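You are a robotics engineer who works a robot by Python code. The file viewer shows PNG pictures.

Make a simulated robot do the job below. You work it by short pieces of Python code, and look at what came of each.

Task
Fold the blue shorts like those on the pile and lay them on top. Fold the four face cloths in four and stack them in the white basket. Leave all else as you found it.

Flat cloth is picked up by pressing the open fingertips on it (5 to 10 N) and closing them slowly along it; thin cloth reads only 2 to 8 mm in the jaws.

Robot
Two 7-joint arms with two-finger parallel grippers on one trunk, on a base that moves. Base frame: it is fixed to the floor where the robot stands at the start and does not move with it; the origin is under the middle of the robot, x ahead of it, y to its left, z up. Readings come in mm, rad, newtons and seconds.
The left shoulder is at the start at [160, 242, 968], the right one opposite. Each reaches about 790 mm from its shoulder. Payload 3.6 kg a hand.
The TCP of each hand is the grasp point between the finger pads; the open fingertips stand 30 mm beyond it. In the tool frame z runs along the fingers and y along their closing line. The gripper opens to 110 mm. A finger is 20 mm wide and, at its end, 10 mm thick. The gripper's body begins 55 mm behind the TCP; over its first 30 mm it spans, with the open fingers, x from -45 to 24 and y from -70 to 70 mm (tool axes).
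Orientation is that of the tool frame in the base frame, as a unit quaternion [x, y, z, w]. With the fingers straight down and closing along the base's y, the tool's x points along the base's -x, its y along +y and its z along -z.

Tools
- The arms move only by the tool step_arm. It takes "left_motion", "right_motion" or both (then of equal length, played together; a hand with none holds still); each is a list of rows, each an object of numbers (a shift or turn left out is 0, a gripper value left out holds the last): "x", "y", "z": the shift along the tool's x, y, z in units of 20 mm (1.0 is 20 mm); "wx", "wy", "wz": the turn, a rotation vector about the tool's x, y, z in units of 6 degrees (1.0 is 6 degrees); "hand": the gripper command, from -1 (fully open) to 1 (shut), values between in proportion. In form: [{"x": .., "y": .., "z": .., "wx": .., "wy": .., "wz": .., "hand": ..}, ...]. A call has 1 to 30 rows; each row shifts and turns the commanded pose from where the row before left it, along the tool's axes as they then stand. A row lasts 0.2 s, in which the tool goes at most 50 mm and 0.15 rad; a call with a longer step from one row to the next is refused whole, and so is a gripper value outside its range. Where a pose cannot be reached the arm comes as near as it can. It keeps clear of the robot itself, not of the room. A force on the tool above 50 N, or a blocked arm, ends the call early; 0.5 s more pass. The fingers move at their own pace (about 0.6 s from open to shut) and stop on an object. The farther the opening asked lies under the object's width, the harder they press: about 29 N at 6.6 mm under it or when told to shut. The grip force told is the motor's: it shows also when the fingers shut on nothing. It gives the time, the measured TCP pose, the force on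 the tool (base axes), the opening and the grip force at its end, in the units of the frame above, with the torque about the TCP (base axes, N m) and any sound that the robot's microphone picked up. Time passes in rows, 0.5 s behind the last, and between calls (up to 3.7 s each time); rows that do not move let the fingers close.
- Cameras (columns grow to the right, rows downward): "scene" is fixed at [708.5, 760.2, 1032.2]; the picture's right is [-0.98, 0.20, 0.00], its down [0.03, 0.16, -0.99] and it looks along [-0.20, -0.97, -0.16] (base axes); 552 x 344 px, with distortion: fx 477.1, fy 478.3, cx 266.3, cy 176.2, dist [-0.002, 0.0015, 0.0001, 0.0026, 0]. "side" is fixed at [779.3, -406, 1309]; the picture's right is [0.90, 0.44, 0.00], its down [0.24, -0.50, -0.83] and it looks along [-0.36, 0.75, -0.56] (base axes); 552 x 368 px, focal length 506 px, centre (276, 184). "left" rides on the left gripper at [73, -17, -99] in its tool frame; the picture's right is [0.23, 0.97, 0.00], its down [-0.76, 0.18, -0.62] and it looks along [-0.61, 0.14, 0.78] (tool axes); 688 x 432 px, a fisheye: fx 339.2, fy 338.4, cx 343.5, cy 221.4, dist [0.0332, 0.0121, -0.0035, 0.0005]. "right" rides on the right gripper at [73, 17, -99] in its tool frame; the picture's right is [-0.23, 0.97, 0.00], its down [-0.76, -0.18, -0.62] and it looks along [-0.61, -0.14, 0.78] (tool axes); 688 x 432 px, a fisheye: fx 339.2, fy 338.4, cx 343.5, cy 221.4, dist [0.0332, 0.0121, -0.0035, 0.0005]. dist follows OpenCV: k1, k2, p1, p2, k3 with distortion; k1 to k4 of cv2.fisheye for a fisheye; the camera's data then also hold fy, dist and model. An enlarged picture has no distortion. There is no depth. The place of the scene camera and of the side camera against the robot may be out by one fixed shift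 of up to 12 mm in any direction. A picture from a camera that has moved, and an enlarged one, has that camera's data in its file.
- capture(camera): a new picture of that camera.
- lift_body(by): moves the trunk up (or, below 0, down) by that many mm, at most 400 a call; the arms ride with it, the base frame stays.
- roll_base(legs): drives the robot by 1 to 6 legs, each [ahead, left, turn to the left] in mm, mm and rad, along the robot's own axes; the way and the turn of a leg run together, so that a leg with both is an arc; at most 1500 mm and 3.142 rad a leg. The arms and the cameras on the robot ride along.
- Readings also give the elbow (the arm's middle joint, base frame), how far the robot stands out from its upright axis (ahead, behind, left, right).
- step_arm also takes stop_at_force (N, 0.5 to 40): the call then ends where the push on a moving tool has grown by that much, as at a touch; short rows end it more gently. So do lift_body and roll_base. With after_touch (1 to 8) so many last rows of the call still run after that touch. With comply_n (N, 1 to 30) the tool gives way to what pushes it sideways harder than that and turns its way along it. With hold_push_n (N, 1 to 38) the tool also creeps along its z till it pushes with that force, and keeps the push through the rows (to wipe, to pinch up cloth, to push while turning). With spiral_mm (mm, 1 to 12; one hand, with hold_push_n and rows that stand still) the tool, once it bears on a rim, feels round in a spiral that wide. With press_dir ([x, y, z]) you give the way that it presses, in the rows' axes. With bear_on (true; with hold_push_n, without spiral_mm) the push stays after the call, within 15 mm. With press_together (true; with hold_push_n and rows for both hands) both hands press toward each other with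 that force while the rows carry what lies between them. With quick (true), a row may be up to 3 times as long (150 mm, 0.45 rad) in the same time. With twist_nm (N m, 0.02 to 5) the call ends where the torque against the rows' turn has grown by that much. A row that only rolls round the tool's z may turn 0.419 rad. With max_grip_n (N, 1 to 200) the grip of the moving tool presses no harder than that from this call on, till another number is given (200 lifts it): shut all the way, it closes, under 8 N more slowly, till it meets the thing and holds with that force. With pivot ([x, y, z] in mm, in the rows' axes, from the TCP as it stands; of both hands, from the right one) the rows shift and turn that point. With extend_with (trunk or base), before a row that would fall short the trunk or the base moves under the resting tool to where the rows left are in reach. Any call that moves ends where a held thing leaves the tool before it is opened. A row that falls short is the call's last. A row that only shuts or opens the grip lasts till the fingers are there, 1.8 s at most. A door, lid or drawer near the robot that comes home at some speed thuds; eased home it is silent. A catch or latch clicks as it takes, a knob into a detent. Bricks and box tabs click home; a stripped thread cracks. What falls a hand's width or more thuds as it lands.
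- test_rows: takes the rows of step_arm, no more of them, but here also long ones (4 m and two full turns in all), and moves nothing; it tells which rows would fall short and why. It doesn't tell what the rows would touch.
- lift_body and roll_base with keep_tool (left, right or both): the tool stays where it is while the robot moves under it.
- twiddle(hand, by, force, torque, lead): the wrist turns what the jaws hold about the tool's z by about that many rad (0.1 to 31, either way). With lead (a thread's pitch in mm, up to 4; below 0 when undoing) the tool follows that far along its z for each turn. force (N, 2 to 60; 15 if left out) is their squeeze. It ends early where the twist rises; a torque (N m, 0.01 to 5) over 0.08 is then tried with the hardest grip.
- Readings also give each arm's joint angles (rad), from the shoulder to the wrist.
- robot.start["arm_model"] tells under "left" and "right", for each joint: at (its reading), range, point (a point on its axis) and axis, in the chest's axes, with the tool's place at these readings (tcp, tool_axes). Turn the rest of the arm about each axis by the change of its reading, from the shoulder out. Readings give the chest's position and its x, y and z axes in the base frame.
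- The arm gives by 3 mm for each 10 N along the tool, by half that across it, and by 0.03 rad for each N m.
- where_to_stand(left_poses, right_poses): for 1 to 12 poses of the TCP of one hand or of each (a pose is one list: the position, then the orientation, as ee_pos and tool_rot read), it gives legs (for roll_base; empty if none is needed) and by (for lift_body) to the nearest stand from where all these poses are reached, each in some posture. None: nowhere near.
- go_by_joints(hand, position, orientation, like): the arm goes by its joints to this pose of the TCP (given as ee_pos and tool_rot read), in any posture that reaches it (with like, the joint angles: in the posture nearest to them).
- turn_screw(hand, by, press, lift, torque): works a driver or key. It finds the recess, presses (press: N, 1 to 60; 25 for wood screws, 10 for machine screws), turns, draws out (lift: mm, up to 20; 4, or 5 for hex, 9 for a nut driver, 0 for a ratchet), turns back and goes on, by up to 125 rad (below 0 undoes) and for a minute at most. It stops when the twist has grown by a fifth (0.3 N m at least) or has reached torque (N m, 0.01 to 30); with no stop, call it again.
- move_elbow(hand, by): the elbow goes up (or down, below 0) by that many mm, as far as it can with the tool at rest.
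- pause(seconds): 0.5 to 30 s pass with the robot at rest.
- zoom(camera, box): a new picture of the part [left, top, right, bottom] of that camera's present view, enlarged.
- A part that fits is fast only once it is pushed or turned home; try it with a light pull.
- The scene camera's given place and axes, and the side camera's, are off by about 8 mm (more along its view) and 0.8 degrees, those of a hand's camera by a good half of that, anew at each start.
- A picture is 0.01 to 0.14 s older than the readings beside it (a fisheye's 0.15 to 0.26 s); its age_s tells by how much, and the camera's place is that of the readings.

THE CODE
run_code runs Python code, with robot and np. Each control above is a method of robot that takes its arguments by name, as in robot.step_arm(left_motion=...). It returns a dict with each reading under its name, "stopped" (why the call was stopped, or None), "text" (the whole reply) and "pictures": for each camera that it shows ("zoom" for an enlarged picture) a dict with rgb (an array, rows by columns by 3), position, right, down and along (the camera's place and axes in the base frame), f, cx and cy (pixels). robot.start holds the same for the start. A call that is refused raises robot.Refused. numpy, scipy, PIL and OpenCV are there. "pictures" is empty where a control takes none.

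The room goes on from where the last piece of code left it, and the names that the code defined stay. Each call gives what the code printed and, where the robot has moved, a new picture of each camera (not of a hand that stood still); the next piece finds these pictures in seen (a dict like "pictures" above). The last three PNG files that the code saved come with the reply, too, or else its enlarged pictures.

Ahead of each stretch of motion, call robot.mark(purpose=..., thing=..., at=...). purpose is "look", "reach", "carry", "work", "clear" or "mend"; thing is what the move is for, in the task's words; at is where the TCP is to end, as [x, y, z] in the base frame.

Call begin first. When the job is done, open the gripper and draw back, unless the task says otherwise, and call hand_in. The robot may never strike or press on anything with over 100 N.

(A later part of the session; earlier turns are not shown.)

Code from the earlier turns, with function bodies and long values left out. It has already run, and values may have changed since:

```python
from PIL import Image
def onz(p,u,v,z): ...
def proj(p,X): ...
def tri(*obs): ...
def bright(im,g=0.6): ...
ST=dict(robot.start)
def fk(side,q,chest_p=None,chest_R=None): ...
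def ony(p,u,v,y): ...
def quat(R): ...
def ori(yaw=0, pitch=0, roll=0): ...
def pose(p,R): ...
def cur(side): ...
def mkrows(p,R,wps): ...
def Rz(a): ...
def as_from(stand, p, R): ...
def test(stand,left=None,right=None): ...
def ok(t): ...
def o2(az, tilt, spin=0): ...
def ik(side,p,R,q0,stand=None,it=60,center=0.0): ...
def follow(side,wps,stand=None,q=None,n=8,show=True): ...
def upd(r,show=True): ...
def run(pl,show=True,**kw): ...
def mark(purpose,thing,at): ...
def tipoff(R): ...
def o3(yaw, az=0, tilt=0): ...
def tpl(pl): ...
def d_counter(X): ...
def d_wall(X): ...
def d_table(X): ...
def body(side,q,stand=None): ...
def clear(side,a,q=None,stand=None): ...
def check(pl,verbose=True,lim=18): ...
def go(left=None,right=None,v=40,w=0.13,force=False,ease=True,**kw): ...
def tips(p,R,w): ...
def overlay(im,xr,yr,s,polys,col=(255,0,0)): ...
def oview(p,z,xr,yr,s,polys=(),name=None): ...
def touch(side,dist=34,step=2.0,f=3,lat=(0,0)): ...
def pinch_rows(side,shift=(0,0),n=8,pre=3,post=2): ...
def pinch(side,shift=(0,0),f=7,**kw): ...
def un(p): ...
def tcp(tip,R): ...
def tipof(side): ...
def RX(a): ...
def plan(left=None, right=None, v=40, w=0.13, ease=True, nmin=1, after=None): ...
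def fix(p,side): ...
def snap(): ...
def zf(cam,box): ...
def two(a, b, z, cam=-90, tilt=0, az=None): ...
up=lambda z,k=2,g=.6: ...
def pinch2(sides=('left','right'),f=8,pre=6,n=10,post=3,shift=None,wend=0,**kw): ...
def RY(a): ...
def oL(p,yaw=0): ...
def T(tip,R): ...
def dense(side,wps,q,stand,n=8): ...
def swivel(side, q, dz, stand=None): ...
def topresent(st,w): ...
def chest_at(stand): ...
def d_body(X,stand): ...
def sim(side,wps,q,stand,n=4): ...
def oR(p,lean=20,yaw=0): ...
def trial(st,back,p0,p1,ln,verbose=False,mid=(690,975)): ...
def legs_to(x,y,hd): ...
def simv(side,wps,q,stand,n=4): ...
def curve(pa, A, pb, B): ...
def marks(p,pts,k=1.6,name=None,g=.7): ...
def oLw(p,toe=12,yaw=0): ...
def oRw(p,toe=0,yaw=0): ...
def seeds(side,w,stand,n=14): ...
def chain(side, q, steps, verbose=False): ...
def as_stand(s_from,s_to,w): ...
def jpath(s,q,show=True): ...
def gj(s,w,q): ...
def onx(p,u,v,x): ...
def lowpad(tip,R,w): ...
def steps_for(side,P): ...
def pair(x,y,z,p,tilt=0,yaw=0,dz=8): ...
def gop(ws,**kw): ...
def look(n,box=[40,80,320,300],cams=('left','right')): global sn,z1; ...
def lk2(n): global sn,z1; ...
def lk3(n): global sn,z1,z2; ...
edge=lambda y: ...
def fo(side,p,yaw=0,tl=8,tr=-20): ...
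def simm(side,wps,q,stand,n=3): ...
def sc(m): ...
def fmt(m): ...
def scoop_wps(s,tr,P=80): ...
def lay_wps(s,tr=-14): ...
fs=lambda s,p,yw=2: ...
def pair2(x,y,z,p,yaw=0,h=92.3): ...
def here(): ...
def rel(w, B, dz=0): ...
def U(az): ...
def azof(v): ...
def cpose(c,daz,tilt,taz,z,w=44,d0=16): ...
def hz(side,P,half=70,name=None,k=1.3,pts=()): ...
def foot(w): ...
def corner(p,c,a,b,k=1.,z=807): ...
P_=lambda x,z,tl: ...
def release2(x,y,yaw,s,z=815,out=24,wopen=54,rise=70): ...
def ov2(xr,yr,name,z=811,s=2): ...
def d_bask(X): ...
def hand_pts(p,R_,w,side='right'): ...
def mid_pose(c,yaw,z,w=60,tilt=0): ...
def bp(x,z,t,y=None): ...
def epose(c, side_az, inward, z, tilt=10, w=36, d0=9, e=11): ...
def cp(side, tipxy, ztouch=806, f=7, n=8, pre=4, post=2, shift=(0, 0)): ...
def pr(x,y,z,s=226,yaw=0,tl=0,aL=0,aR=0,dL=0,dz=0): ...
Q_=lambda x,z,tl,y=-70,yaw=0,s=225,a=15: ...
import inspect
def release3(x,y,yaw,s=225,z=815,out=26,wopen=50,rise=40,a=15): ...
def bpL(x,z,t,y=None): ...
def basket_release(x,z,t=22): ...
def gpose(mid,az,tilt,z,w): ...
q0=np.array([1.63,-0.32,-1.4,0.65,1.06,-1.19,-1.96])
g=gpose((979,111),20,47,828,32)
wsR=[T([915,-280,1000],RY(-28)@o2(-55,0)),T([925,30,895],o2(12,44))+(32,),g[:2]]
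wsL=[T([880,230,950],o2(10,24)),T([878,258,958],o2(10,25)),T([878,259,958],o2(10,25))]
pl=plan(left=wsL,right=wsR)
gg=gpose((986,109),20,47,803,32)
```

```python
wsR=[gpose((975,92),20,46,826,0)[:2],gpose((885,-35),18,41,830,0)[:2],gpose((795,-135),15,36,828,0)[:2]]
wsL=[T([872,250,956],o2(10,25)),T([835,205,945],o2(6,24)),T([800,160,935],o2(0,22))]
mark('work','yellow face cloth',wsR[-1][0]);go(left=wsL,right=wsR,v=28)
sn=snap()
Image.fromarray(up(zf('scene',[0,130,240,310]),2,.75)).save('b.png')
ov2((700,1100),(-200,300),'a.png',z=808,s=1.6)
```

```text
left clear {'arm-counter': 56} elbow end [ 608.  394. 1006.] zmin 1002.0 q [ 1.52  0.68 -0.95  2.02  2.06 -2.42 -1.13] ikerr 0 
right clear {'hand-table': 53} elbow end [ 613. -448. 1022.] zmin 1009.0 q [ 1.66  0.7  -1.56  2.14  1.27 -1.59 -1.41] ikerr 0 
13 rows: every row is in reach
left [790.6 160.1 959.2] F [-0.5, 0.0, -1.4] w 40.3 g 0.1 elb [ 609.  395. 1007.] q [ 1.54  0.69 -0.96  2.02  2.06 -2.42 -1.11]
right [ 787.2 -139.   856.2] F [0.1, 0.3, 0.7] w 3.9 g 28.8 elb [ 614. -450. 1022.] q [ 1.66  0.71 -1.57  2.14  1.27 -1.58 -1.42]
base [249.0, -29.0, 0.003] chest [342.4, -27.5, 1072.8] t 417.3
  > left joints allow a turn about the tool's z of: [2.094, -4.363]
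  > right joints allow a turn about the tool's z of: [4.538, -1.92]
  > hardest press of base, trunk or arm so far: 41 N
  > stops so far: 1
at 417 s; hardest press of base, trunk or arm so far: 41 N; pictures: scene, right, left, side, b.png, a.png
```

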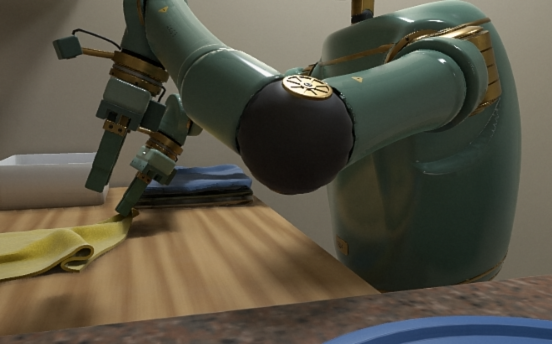

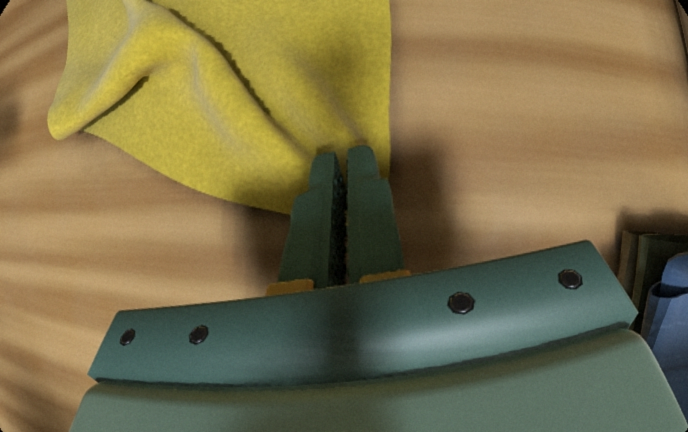

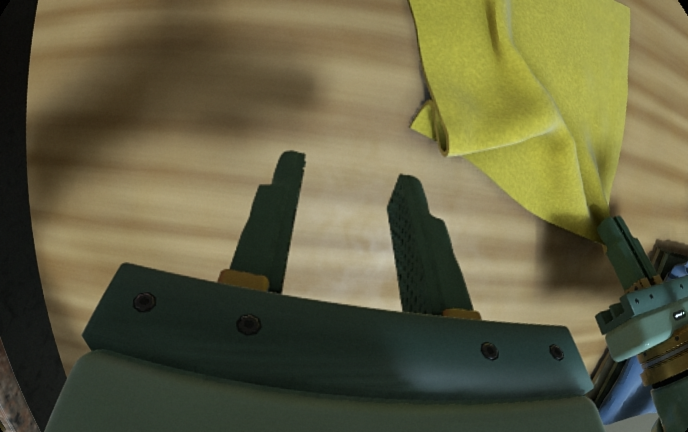

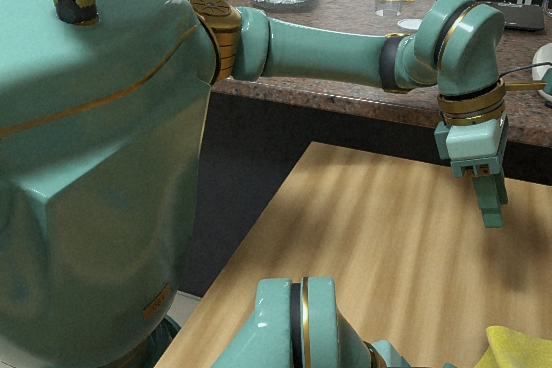

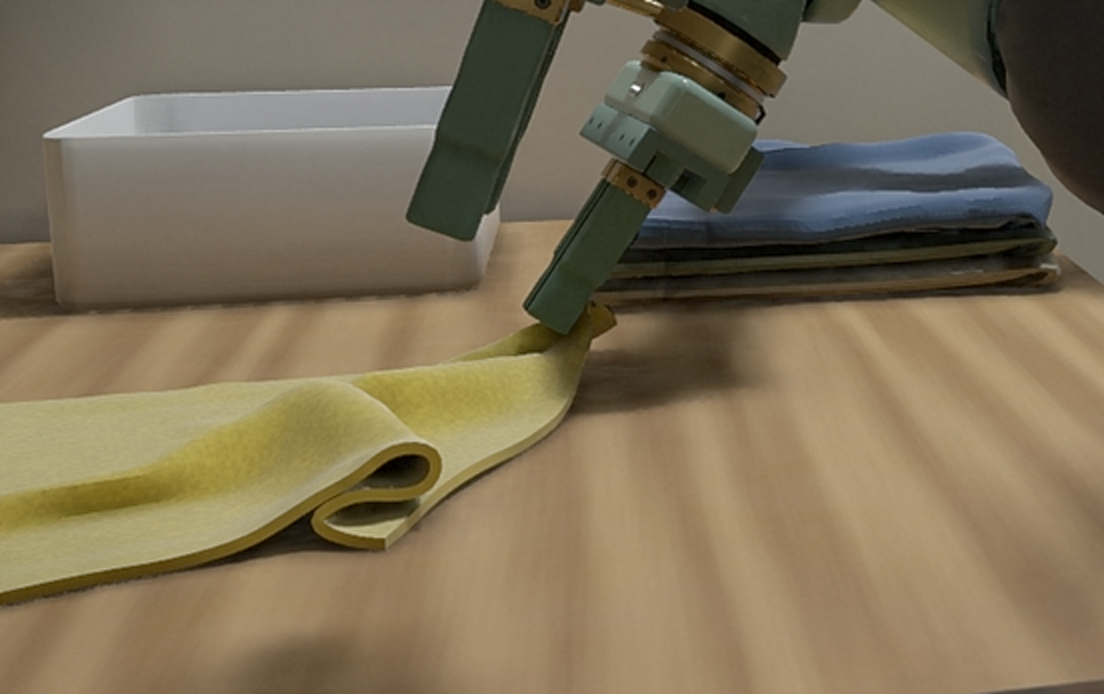

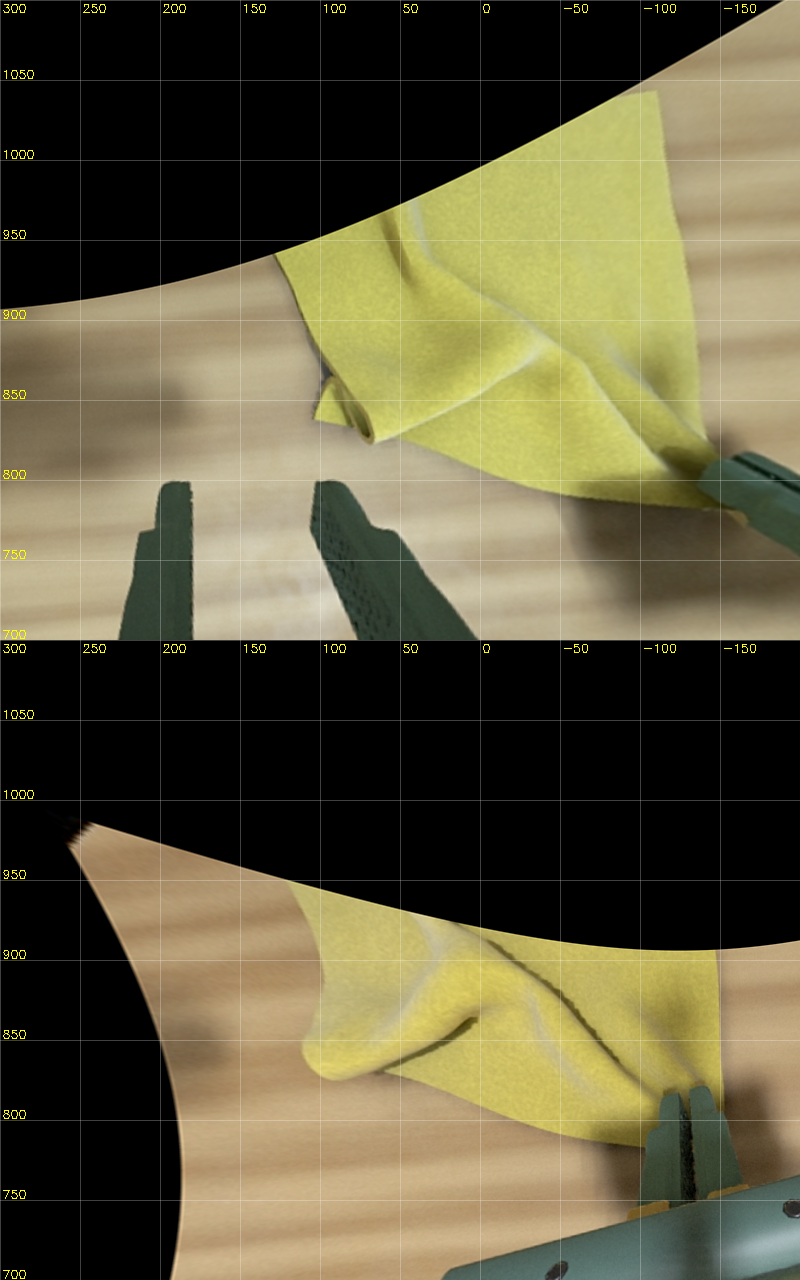

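```python
zl=zf('left',[385,70,505,190]);Image.fromarray(up(zl,1.5,.75)).save('a.png')
zs=zf('scene',[45,225,125,285]);Image.fromarray(up(zs,2,.75)).save('b.png')
zr=zf('right',[20,40,200,200]);Image.fromarray(up(zr,1.2,.75)).save('c.png')
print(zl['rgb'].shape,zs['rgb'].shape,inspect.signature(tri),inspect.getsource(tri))
```

```text
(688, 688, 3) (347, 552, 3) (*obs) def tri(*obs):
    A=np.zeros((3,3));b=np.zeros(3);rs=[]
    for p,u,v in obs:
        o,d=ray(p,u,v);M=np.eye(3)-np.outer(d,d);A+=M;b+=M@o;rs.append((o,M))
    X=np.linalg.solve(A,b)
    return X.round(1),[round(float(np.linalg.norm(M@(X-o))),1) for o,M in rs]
at 417 s; hardest press of base, trunk or arm so far: 41 N; pictures: a.png, b.png, c.png
```

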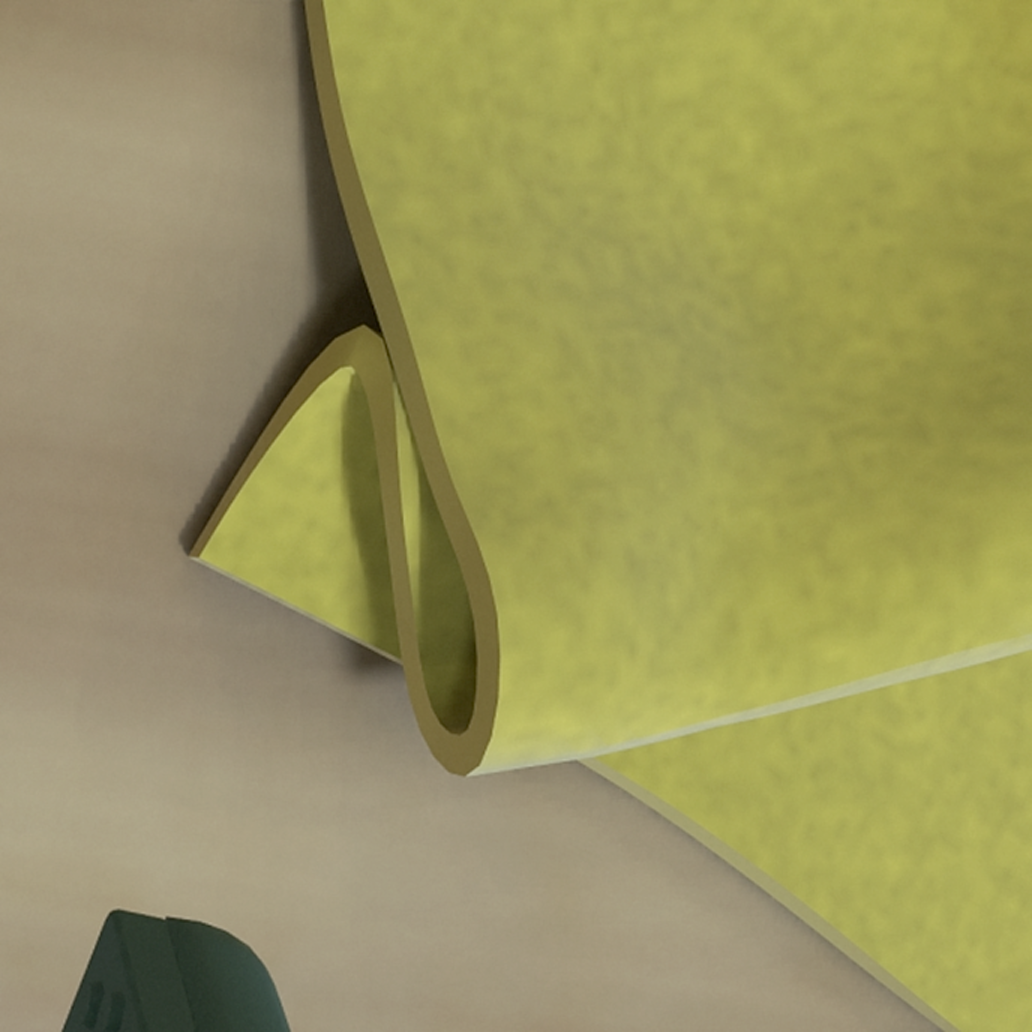

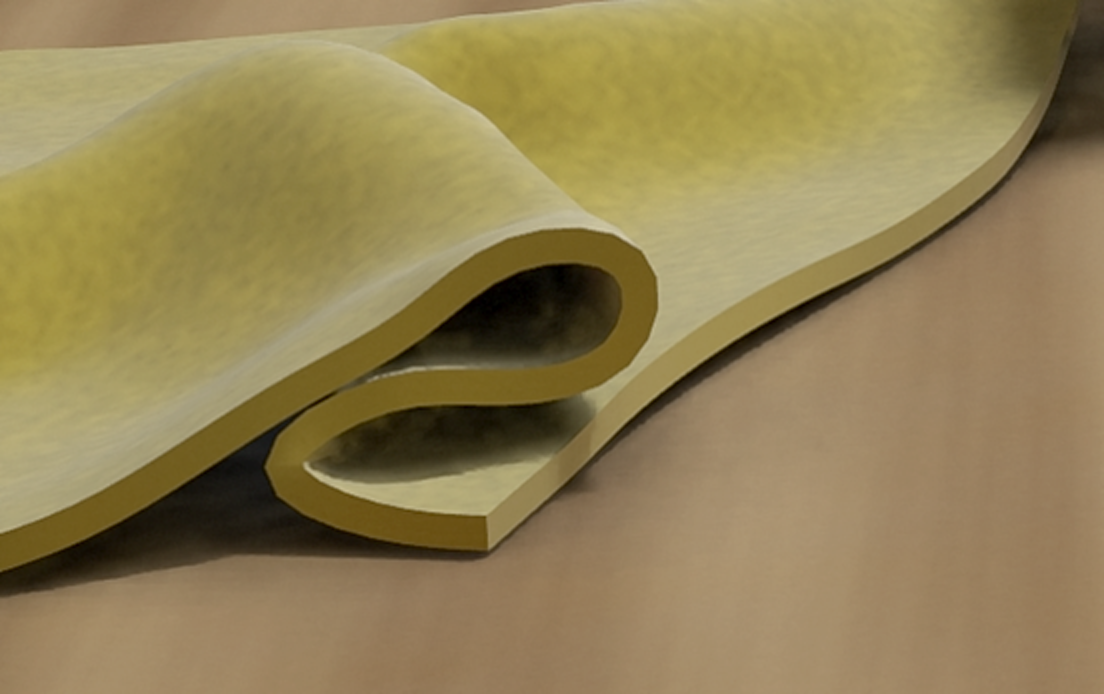

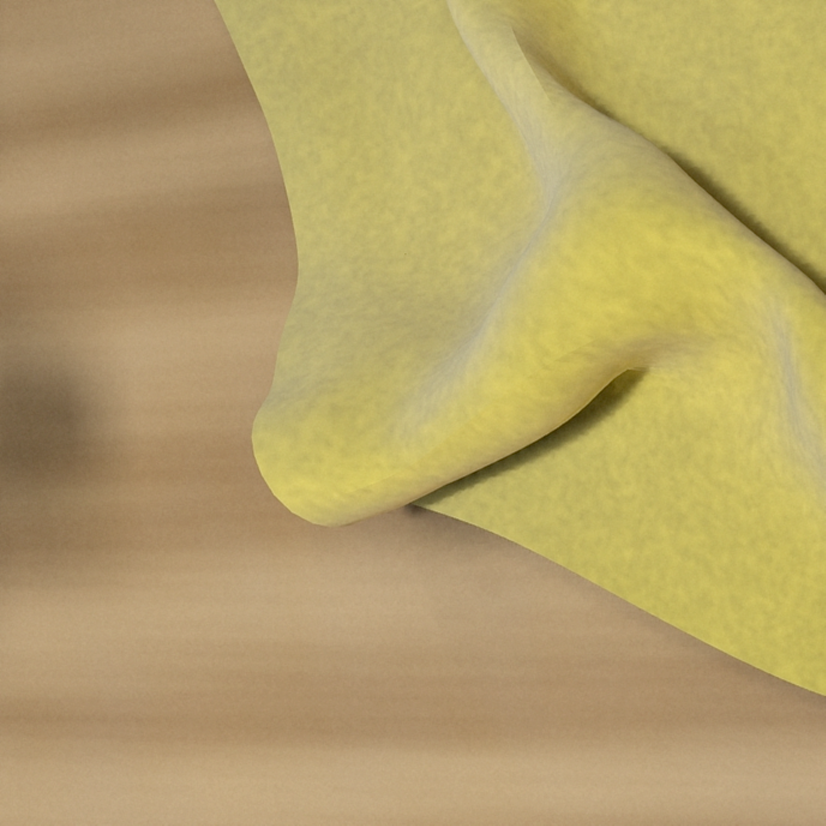

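```python
C,dg=corner(zl,(195,555),(400,662),(290,400),1.5,807)
print(tri((zl,195/1.5,555/1.5),(zs,487/2,517/2)),tri((zl,462/1.5,775/1.5),(zs,657/2,290/2)),tri((zl,362/1.5,326/1.5),(zs,266/2,466/2)))
print(onz(zl,580/1.5,760/1.5,807).round(),onz(zl,940/1.5,1025/1.5,807).round())
for az,tl in [(-12,45),(-5,45),(-5,40),(0,50)]:
    ws=[gpose((795,90),az,tl-8,850,0)[:2],gpose((808,78),az,tl,813,0)[:2],gpose((845,75),az,tl,811,0)[:2]]
    print(az,tl);check(plan(left=ws))
```

```text
corner [838.2 103.3 807. ] edges -103 -18 diag -60
(array([836.8, 101.4, 801.3]), [1.8, 1.8]) (array([820.7,  71.2, 818.4]), [1.4, 1.4]) (array([863. ,  91.5, 806.1]), [1.8, 1.8])
[826.  54. 807.] [806.   1. 807.]
-12 45
left clear {'arm-counter': 47, 'arm-table': 0, 'hand-table': 49} elbow end [564. 336. 863.] zmin 859.0 q [ 0.99  0.47 -0.87  2.02  0.9  -1.8  -1.78] ikerr 0 BAD
6 rows: every row is in reach
-5 45
left clear {'arm-counter': 52, 'arm-table': 15, 'hand-table': 49} elbow end [579. 335. 879.] zmin 874.0 q [ 1.08  0.47 -0.99  2.01  0.91 -1.89 -1.54] ikerr 0 BAD
6 rows: every row is in reach
-5 40
left clear {'arm-counter': 57, 'arm-table': 18, 'hand-table': 57} elbow end [586. 326. 882.] zmin 877.0 q [ 1.1   0.44 -0.95  1.96  1.04 -1.98 -1.55] ikerr 0 
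6 rows: every row is in reach
0 50
left clear {'arm-counter': 52, 'arm-table': 24, 'hand-table': 42} elbow end [586. 338. 889.] zmin 883.0 q [ 1.13  0.49 -1.13  2.03  0.81 -1.91 -1.35] ikerr 0 
6 rows: every row is in reach
at 417 s; hardest press of base, trunk or arm so far: 41 N; pictures: scene, side
```

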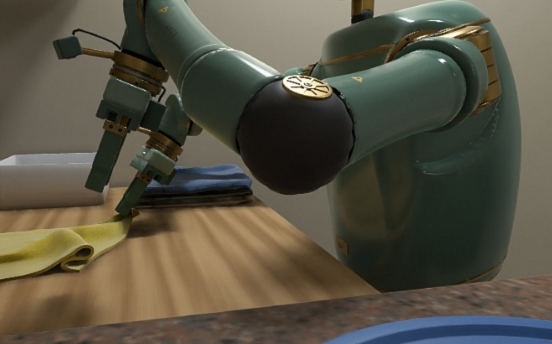

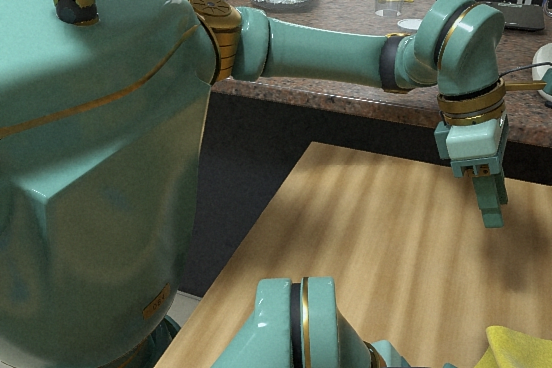

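```python
for az,tl in [(-10,30),(-5,30),(-10,25),(0,32)]:
    ws=[gpose((798,95),az,tl-4,860,0)[:2],gpose((802,76),az,tl,816,0)[:2],gpose((848,70),az,tl,812,0)[:2]]
    print(az,tl);check(plan(left=ws))
```

```text
-10 30
left clear {'arm-counter': 59, 'arm-table': 25} elbow end [600. 306. 888.] zmin 884.0 q [ 1.14  0.37 -0.86  1.83  1.28 -2.1  -1.66] ikerr 0 
6 rows: every row is in reach
-5 30
left clear {'arm-counter': 62, 'arm-table': 34} elbow end [606. 306. 896.] zmin 893.0 q [ 1.17  0.37 -0.92  1.82  1.29 -2.12 -1.53] ikerr 0 
6 rows: every row is in reach
-10 25
left clear {'arm-counter': 64, 'arm-table': 35} elbow end [609. 298. 897.] zmin 894.0 q [ 1.18  0.34 -0.86  1.76  1.4  -2.17 -1.63] ikerr 0 
6 rows: every row is in reach
0 32
left clear {'arm-counter': 64, 'arm-table': 41, 'hand-table': 69} elbow end [610. 308. 903.] zmin 900.0 q [ 1.2   0.38 -0.98  1.84  1.26 -2.12 -1.39] ikerr 0 
6 rows: every row is in reach
at 417 s; hardest press of base, trunk or arm so far: 41 N; pictures: scene, side
```

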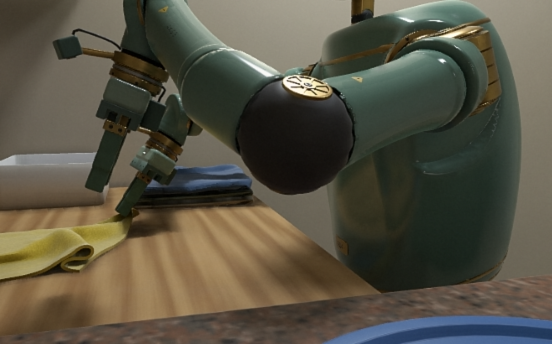

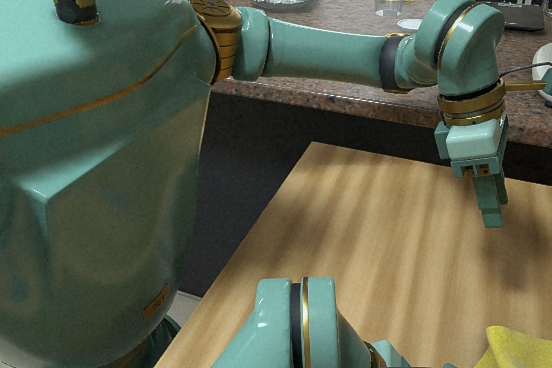

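```python
az,tl=-9,27
ws=[gpose((798,98),az+3,tl-3,858,0)[:2]+(20,),gpose((799,76),az,tl,819,0)[:2]+(16,),gpose((822,72),az,tl,813,0)[:2],gpose((852,68),az,tl,813,0)[:2]]
mark('reach','yellow face cloth',ws[-1][0]);go(left=ws,v=24)
zl=hz('left',[850,75,810],half=110,name='a.png',k=1.5)
zs=zf('scene',[30,215,130,290]);Image.fromarray(up(zs,2,.75)).save('b.png')
```

```text
left clear {'arm-counter': 60, 'arm-table': 37} elbow end [611. 302. 901.] zmin 896.0 q [ 1.19  0.35 -0.89  1.77  1.35 -2.12 -1.62] ikerr 0 
10 rows: every row is in reach
left [847.1  67.7 844.2] F [-0.6, 0.1, -1.2] w 16.2 g 0.3 elb [609. 299. 898.] q [ 1.18  0.34 -0.87  1.76  1.35 -2.13 -1.64]
right [ 787.  -138.7  856.4] F [-0.1, 0.3, 0.5] w 3.9 g 29.4 elb [ 614. -449. 1023.] q [ 1.66  0.71 -1.57  2.14  1.27 -1.58 -1.42]
base [249.0, -29.0, 0.003] chest [342.1, -27.7, 1073.6] t 419.8
  > left joints allow a turn about the tool's z of: [1.396, -4.363]
  > hardest press of base, trunk or arm so far: 41 N
  > stops so far: 1
at 420 s; hardest press of base, trunk or arm so far: 41 N; pictures: scene, left, side, a.png, b.png
```

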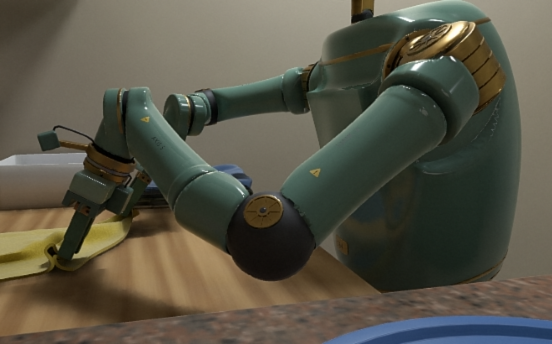

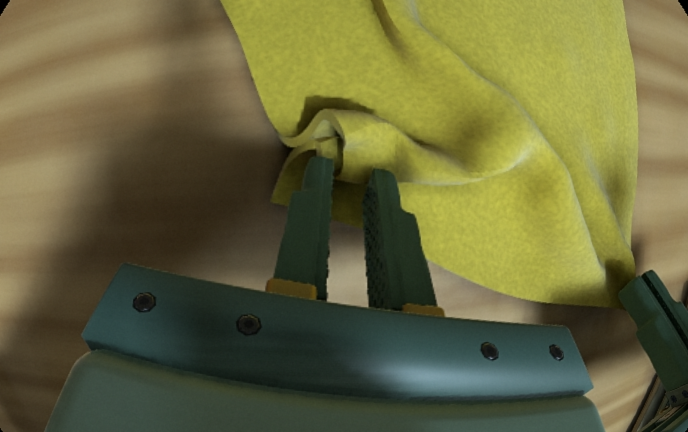

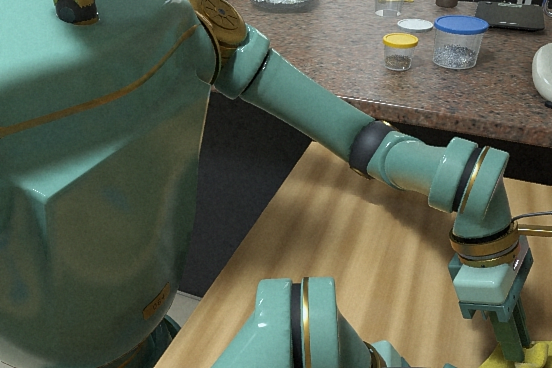

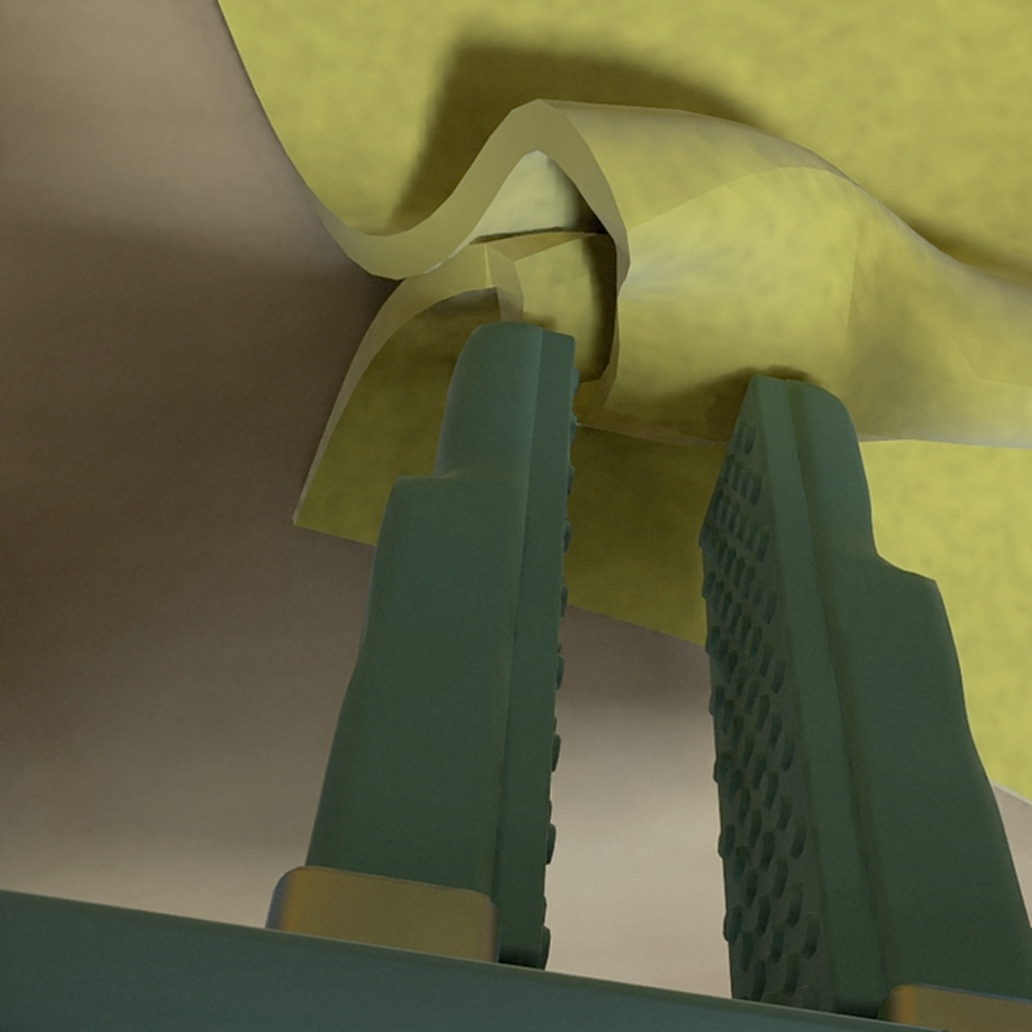

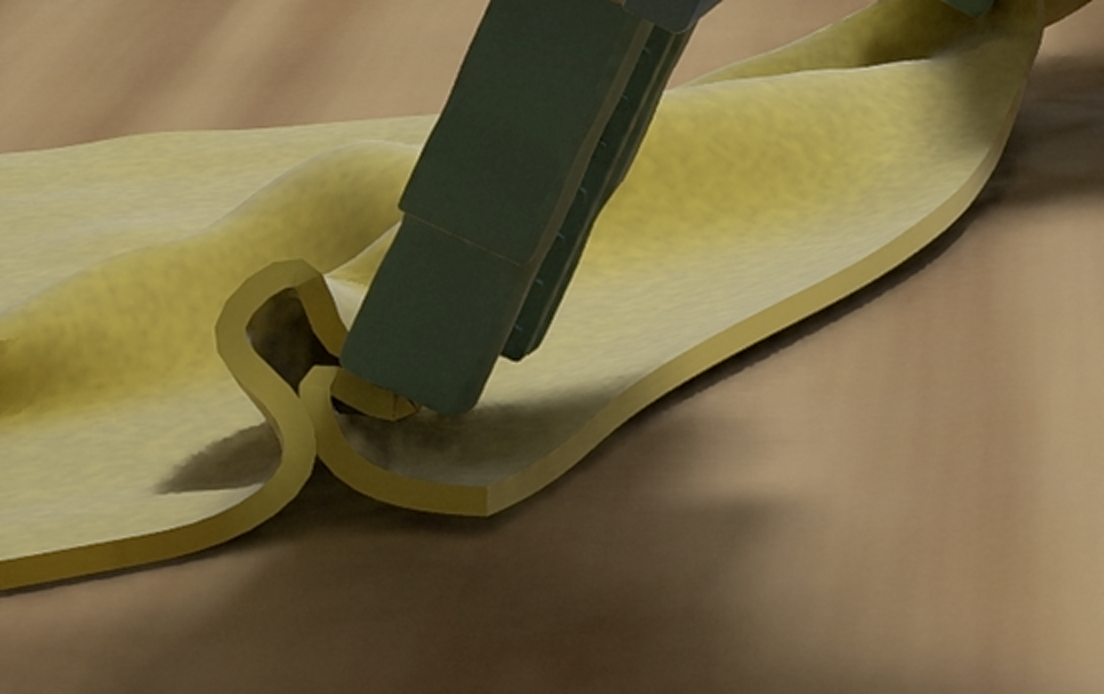

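```python
C,dg=corner(zl,(295,522),(705,645),(335,420),1.5,807)
for uv,z in [((567,605),807),((705,645),807),((1025,800),807),((580,427),813),((720,440),813),((900,440),815),((1030,448),818)]: print(uv,onz(zl,uv[0]/1.5,uv[1]/1.5,z).round(1))
print(np.round(foot(cur('left')+(16,)),1))
gg=gpose((846,75),-9,27,807,30)
marks(zl,foot(gg),1.5,'a.png');
```

```text
corner [849.6  99.5 807. ] edges -106 -21 diag -63
(567, 605) [841.2  70.5 807. ]
(705, 645) [837.  55. 807.]
(1025, 800) [819.1  16.4 807. ]
(580, 427) [861.1  70.3 813. ]
(720, 440) [860.2  55.8 813. ]
(900, 440) [861.   37.3 815. ]
(1030, 448) [860.9  24.5 818. ]
[[850.2  58.8 813. ]
 [867.9  56.  822. ]
 [866.2  46.1 822. ]
 [848.6  48.9 813.1]
 [852.9  74.6 812.8]
 [870.5  71.7 821.8]
 [872.1  81.6 821.8]
 [854.5  84.5 812.8]]
at 420 s; hardest press of base, trunk or arm so far: 41 N; pictures: a.png
```

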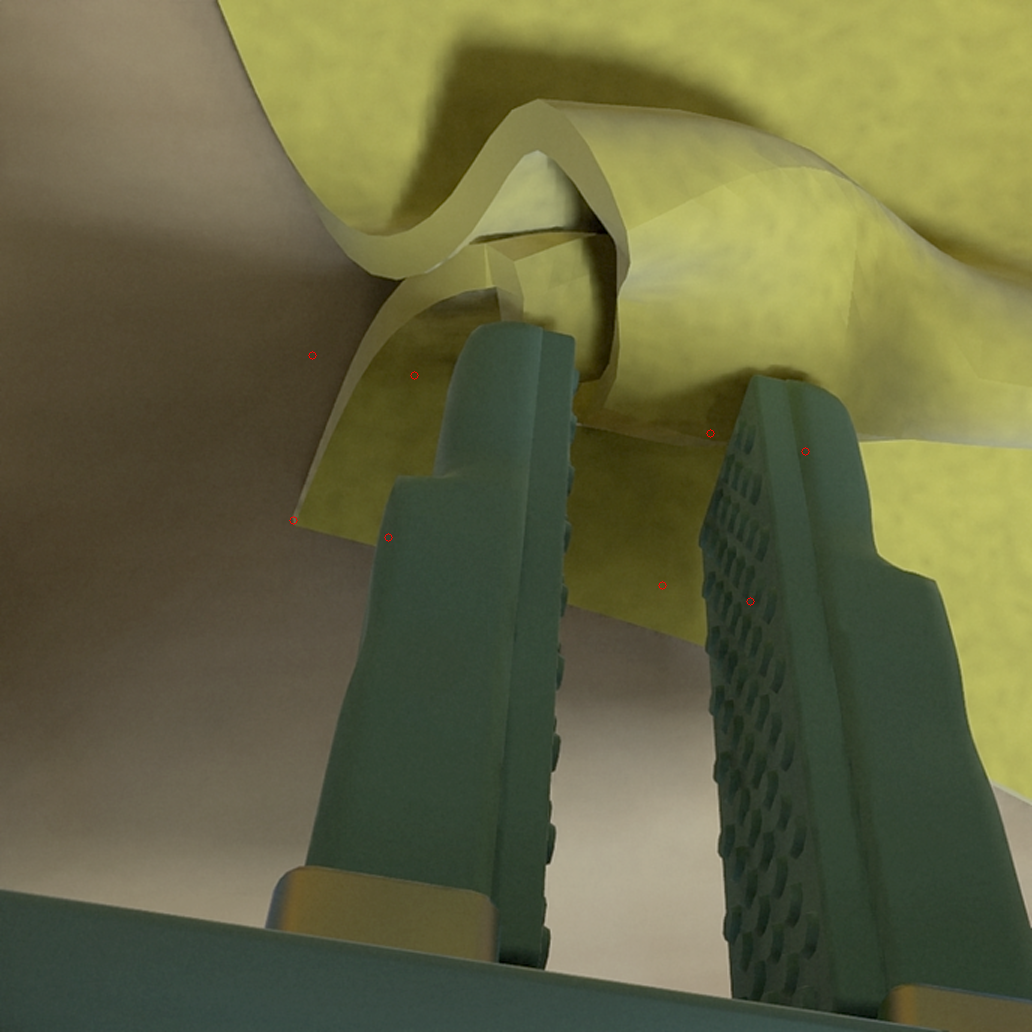

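```python
az,tl=-13,31
g0=gpose((848,73),az,tl,811,30)
g1=gpose((786,80),az,tl,806,30)
print(check(plan(left=[g0[:2],g1[:2]],v=10,w=0.05)))
```

```text
left clear {'arm-counter': 62, 'arm-table': 17, 'hand-table': 64} elbow end [573. 341. 876.] zmin 876.0 q [ 1.04  0.49 -0.89  2.1   1.32 -2.15 -1.54] ikerr 0 BAD
10 rows: every row is in reach
False
at 420 s; hardest press of base, trunk or arm so far: 41 N; pictures: scene, side
```

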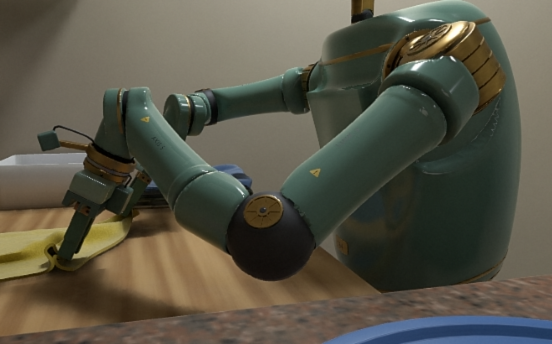

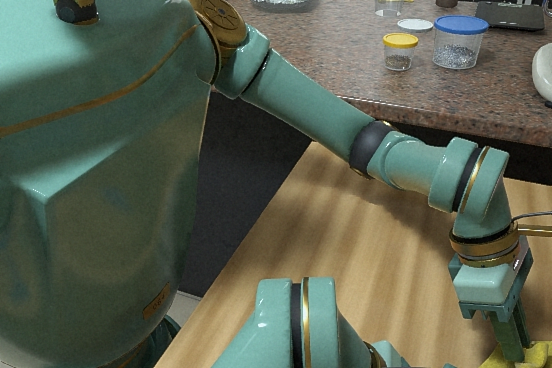

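```python
pl=plan(left=[g0[:2],g1[:2]],v=10,w=0.05)
hang=pr(700,-40,1098,tl=27)[0]
pl2=plan(left=[g0[:2],g1[:2],T([760,78,950],o2(0,28)),hang],v=20,w=0.08)
for dz in(0,30,45,70,100):
    q,e=swivel('left',ST['left_joint angles'],dz) if dz else (ST['left_joint angles'],0)
    m,E,qq,err=clear('left',pl2['left'],q);print(dz,np.round(e),{k:round(v) for k,v in m.items() if v<90},E[::4].round().tolist(),qq.round(2))
```

```text
0 0 {'arm-counter': 62, 'arm-table': 17, 'hand-table': 64} [[604.0, 306.0, 894.0], [573.0, 340.0, 876.0], [618.0, 339.0, 943.0], [644.0, 344.0, 1044.0], [639.0, 344.0, 1125.0], [620.0, 342.0, 1188.0]] [ 2.23  0.5  -1.16  2.06  2.67 -2.5  -0.59]
30 [620. 320. 930.] {'arm-counter': 42, 'arm-table': 54, 'hand-table': 64} [[615.0, 327.0, 926.0], [588.0, 362.0, 913.0], [624.0, 355.0, 974.0], [642.0, 351.0, 1062.0], [634.0, 349.0, 1138.0], [613.0, 346.0, 1198.0]] [ 2.28  0.52 -1.21  2.06  2.62 -2.41 -0.67]
45 [625. 327. 945.] {'arm-counter': 39, 'arm-table': 70, 'hand-table': 64} [[620.0, 334.0, 940.0], [594.0, 369.0, 929.0], [625.0, 360.0, 989.0], [640.0, 354.0, 1072.0], [631.0, 352.0, 1145.0], [610.0, 348.0, 1203.0]] [ 2.3   0.53 -1.24  2.06  2.6  -2.36 -0.7 ]
70 [631. 337. 971.] {'arm-counter': 43, 'hand-table': 64} [[626.0, 344.0, 967.0], [603.0, 378.0, 958.0], [628.0, 368.0, 1016.0], [637.0, 359.0, 1092.0], [624.0, 356.0, 1159.0], [602.0, 351.0, 1213.0]] [ 2.35  0.54 -1.3   2.06  2.57 -2.28 -0.77]
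100 [ 637.  343. 1001.] {'arm-counter': 59, 'hand-table': 64} [[633.0, 350.0, 997.0], [612.0, 383.0, 990.0], [629.0, 373.0, 1047.0], [631.0, 363.0, 1117.0], [615.0, 359.0, 1178.0], [591.0, 355.0, 1227.0]] [ 2.42  0.55 -1.38  2.06  2.53 -2.17 -0.85]
at 420 s; hardest press of base, trunk or arm so far: 41 N; pictures: none, as the robot has not moved
```

```python
mark('reach','yellow face cloth',g0[0])
upd(robot.move_elbow(hand='left',by=100),False)
p,R_=cur('left')
gm=gpose((849,71),-11,29,812.5,24)
upd(robot.step_arm(left_motion=mkrows(p,R_,[gm,g0])),False)
p,R_=cur('left');d=np.r_[g1[0][:2]-g0[0][:2],0]
wp=[(p,R_)]*4+[(p+d*k,R_) for k in(.06,.18,.33,.5,.67,.83,.95,1)]
mark('work','yellow face cloth',g1[0])
upd(robot.step_arm(left_motion=mkrows(p,R_,wp),hold_push_n=5,press_dir=[float(x) for x in R_.T@[0,0,-1.]]))
p,R_=cur('left');print((p-tipoff(R_)).round(1))
zl=hz('left',p-tipoff(R_)+[10,0,0],half=120,name='a.png',k=1.5)
zs=zf('scene',[40,205,180,300]);Image.fromarray(up(zs,2,.75)).save('b.png')
```

```text
left [780.4  80.6 834.1] F [1.7, -0.5, 6.6] w 30.2 g 0.1 elb [609. 382. 979.] q [ 1.48  0.66 -1.41  2.1   1.32 -1.74 -1.42]
right [ 787.1 -138.8  856.7] F [-0.1, 0.3, 0.3] w 3.9 g 29.3 elb [ 614. -449. 1023.] q [ 1.66  0.71 -1.57  2.14  1.27 -1.58 -1.42]
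base [249.0, -29.0, 0.003] chest [341.7, -27.8, 1073.8] t 424.5
  > left joints allow a turn about the tool's z of: [1.571, -4.538]
  > hardest press of base, trunk or arm so far: 41 N
  > stops so far: 1
[787.3  79.  803.3]
at 425 s; hardest press of base, trunk or arm so far: 41 N; pictures: scene, left, side, a.png, b.png
```

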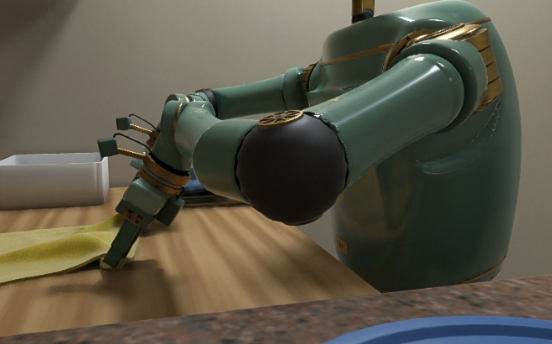

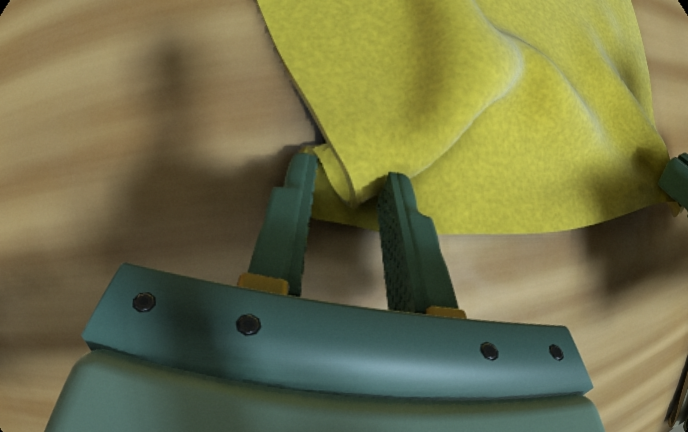

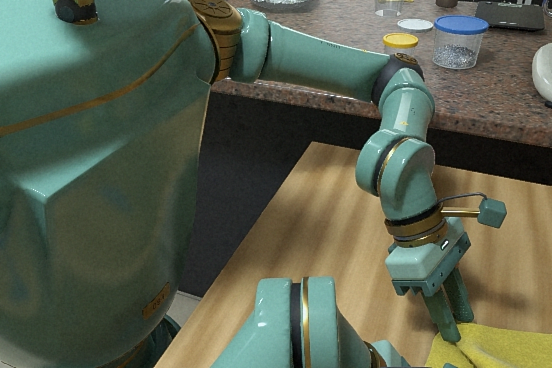

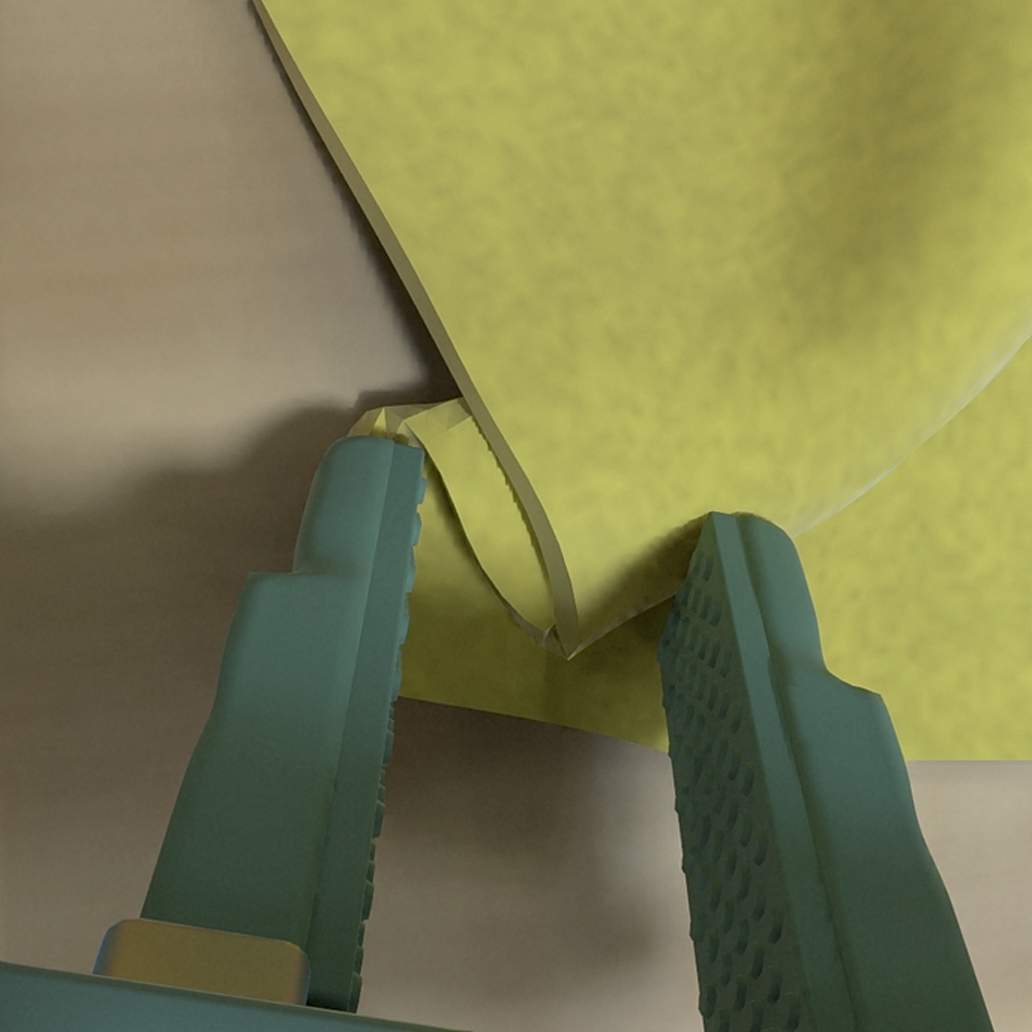

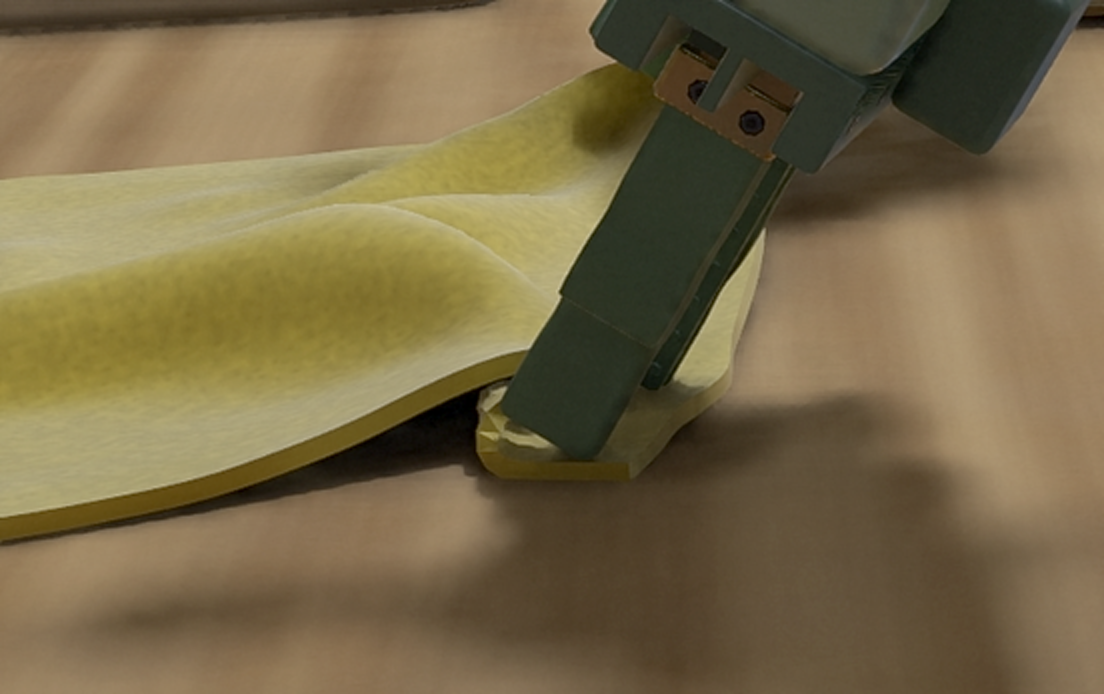

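```python
ws=[gpose((785,79),az,tl,812,0)[:2],gpose((780,76),az,tl,826,0)[:2]]
mark('mend','yellow face cloth',ws[-1][0]);go(left=ws,v=12)
zl=hz('left',[800,75,808],half=120,name='a.png',k=1.5)
zs=zf('scene',[40,205,180,300]);Image.fromarray(up(zs,2,.75)).save('b.png')
sn=snap();ov2((700,1000),(-200,200),'c.png',z=808,s=2)
```

```text
left clear {'arm-counter': 55, 'hand-table': 65} elbow end [614. 381. 993.] zmin 982.0 q [ 1.53  0.65 -1.4   2.13  1.41 -1.8  -1.37] ikerr 0 
4 rows: every row is in reach
left [772.7  78.1 854. ] F [-0.5, 0.4, -0.9] w 30.2 g 0.1 elb [613. 382. 993.] q [ 1.53  0.65 -1.4   2.13  1.42 -1.79 -1.38]
right [ 787.4 -138.7  856.7] F [0.0, 0.1, 0.6] w 3.9 g 28.6 elb [ 614. -449. 1023.] q [ 1.66  0.71 -1.57  2.14  1.27 -1.58 -1.42]
base [249.0, -29.0, 0.003] chest [342.1, -27.7, 1073.7] t 425.7
  > left joints allow a turn about the tool's z of: [1.571, -4.363]
  > hardest press of base, trunk or arm so far: 41 N
  > stops so far: 1
at 426 s; hardest press of base, trunk or arm so far: 41 N; pictures: scene, left, side, a.png, b.png, c.png
```

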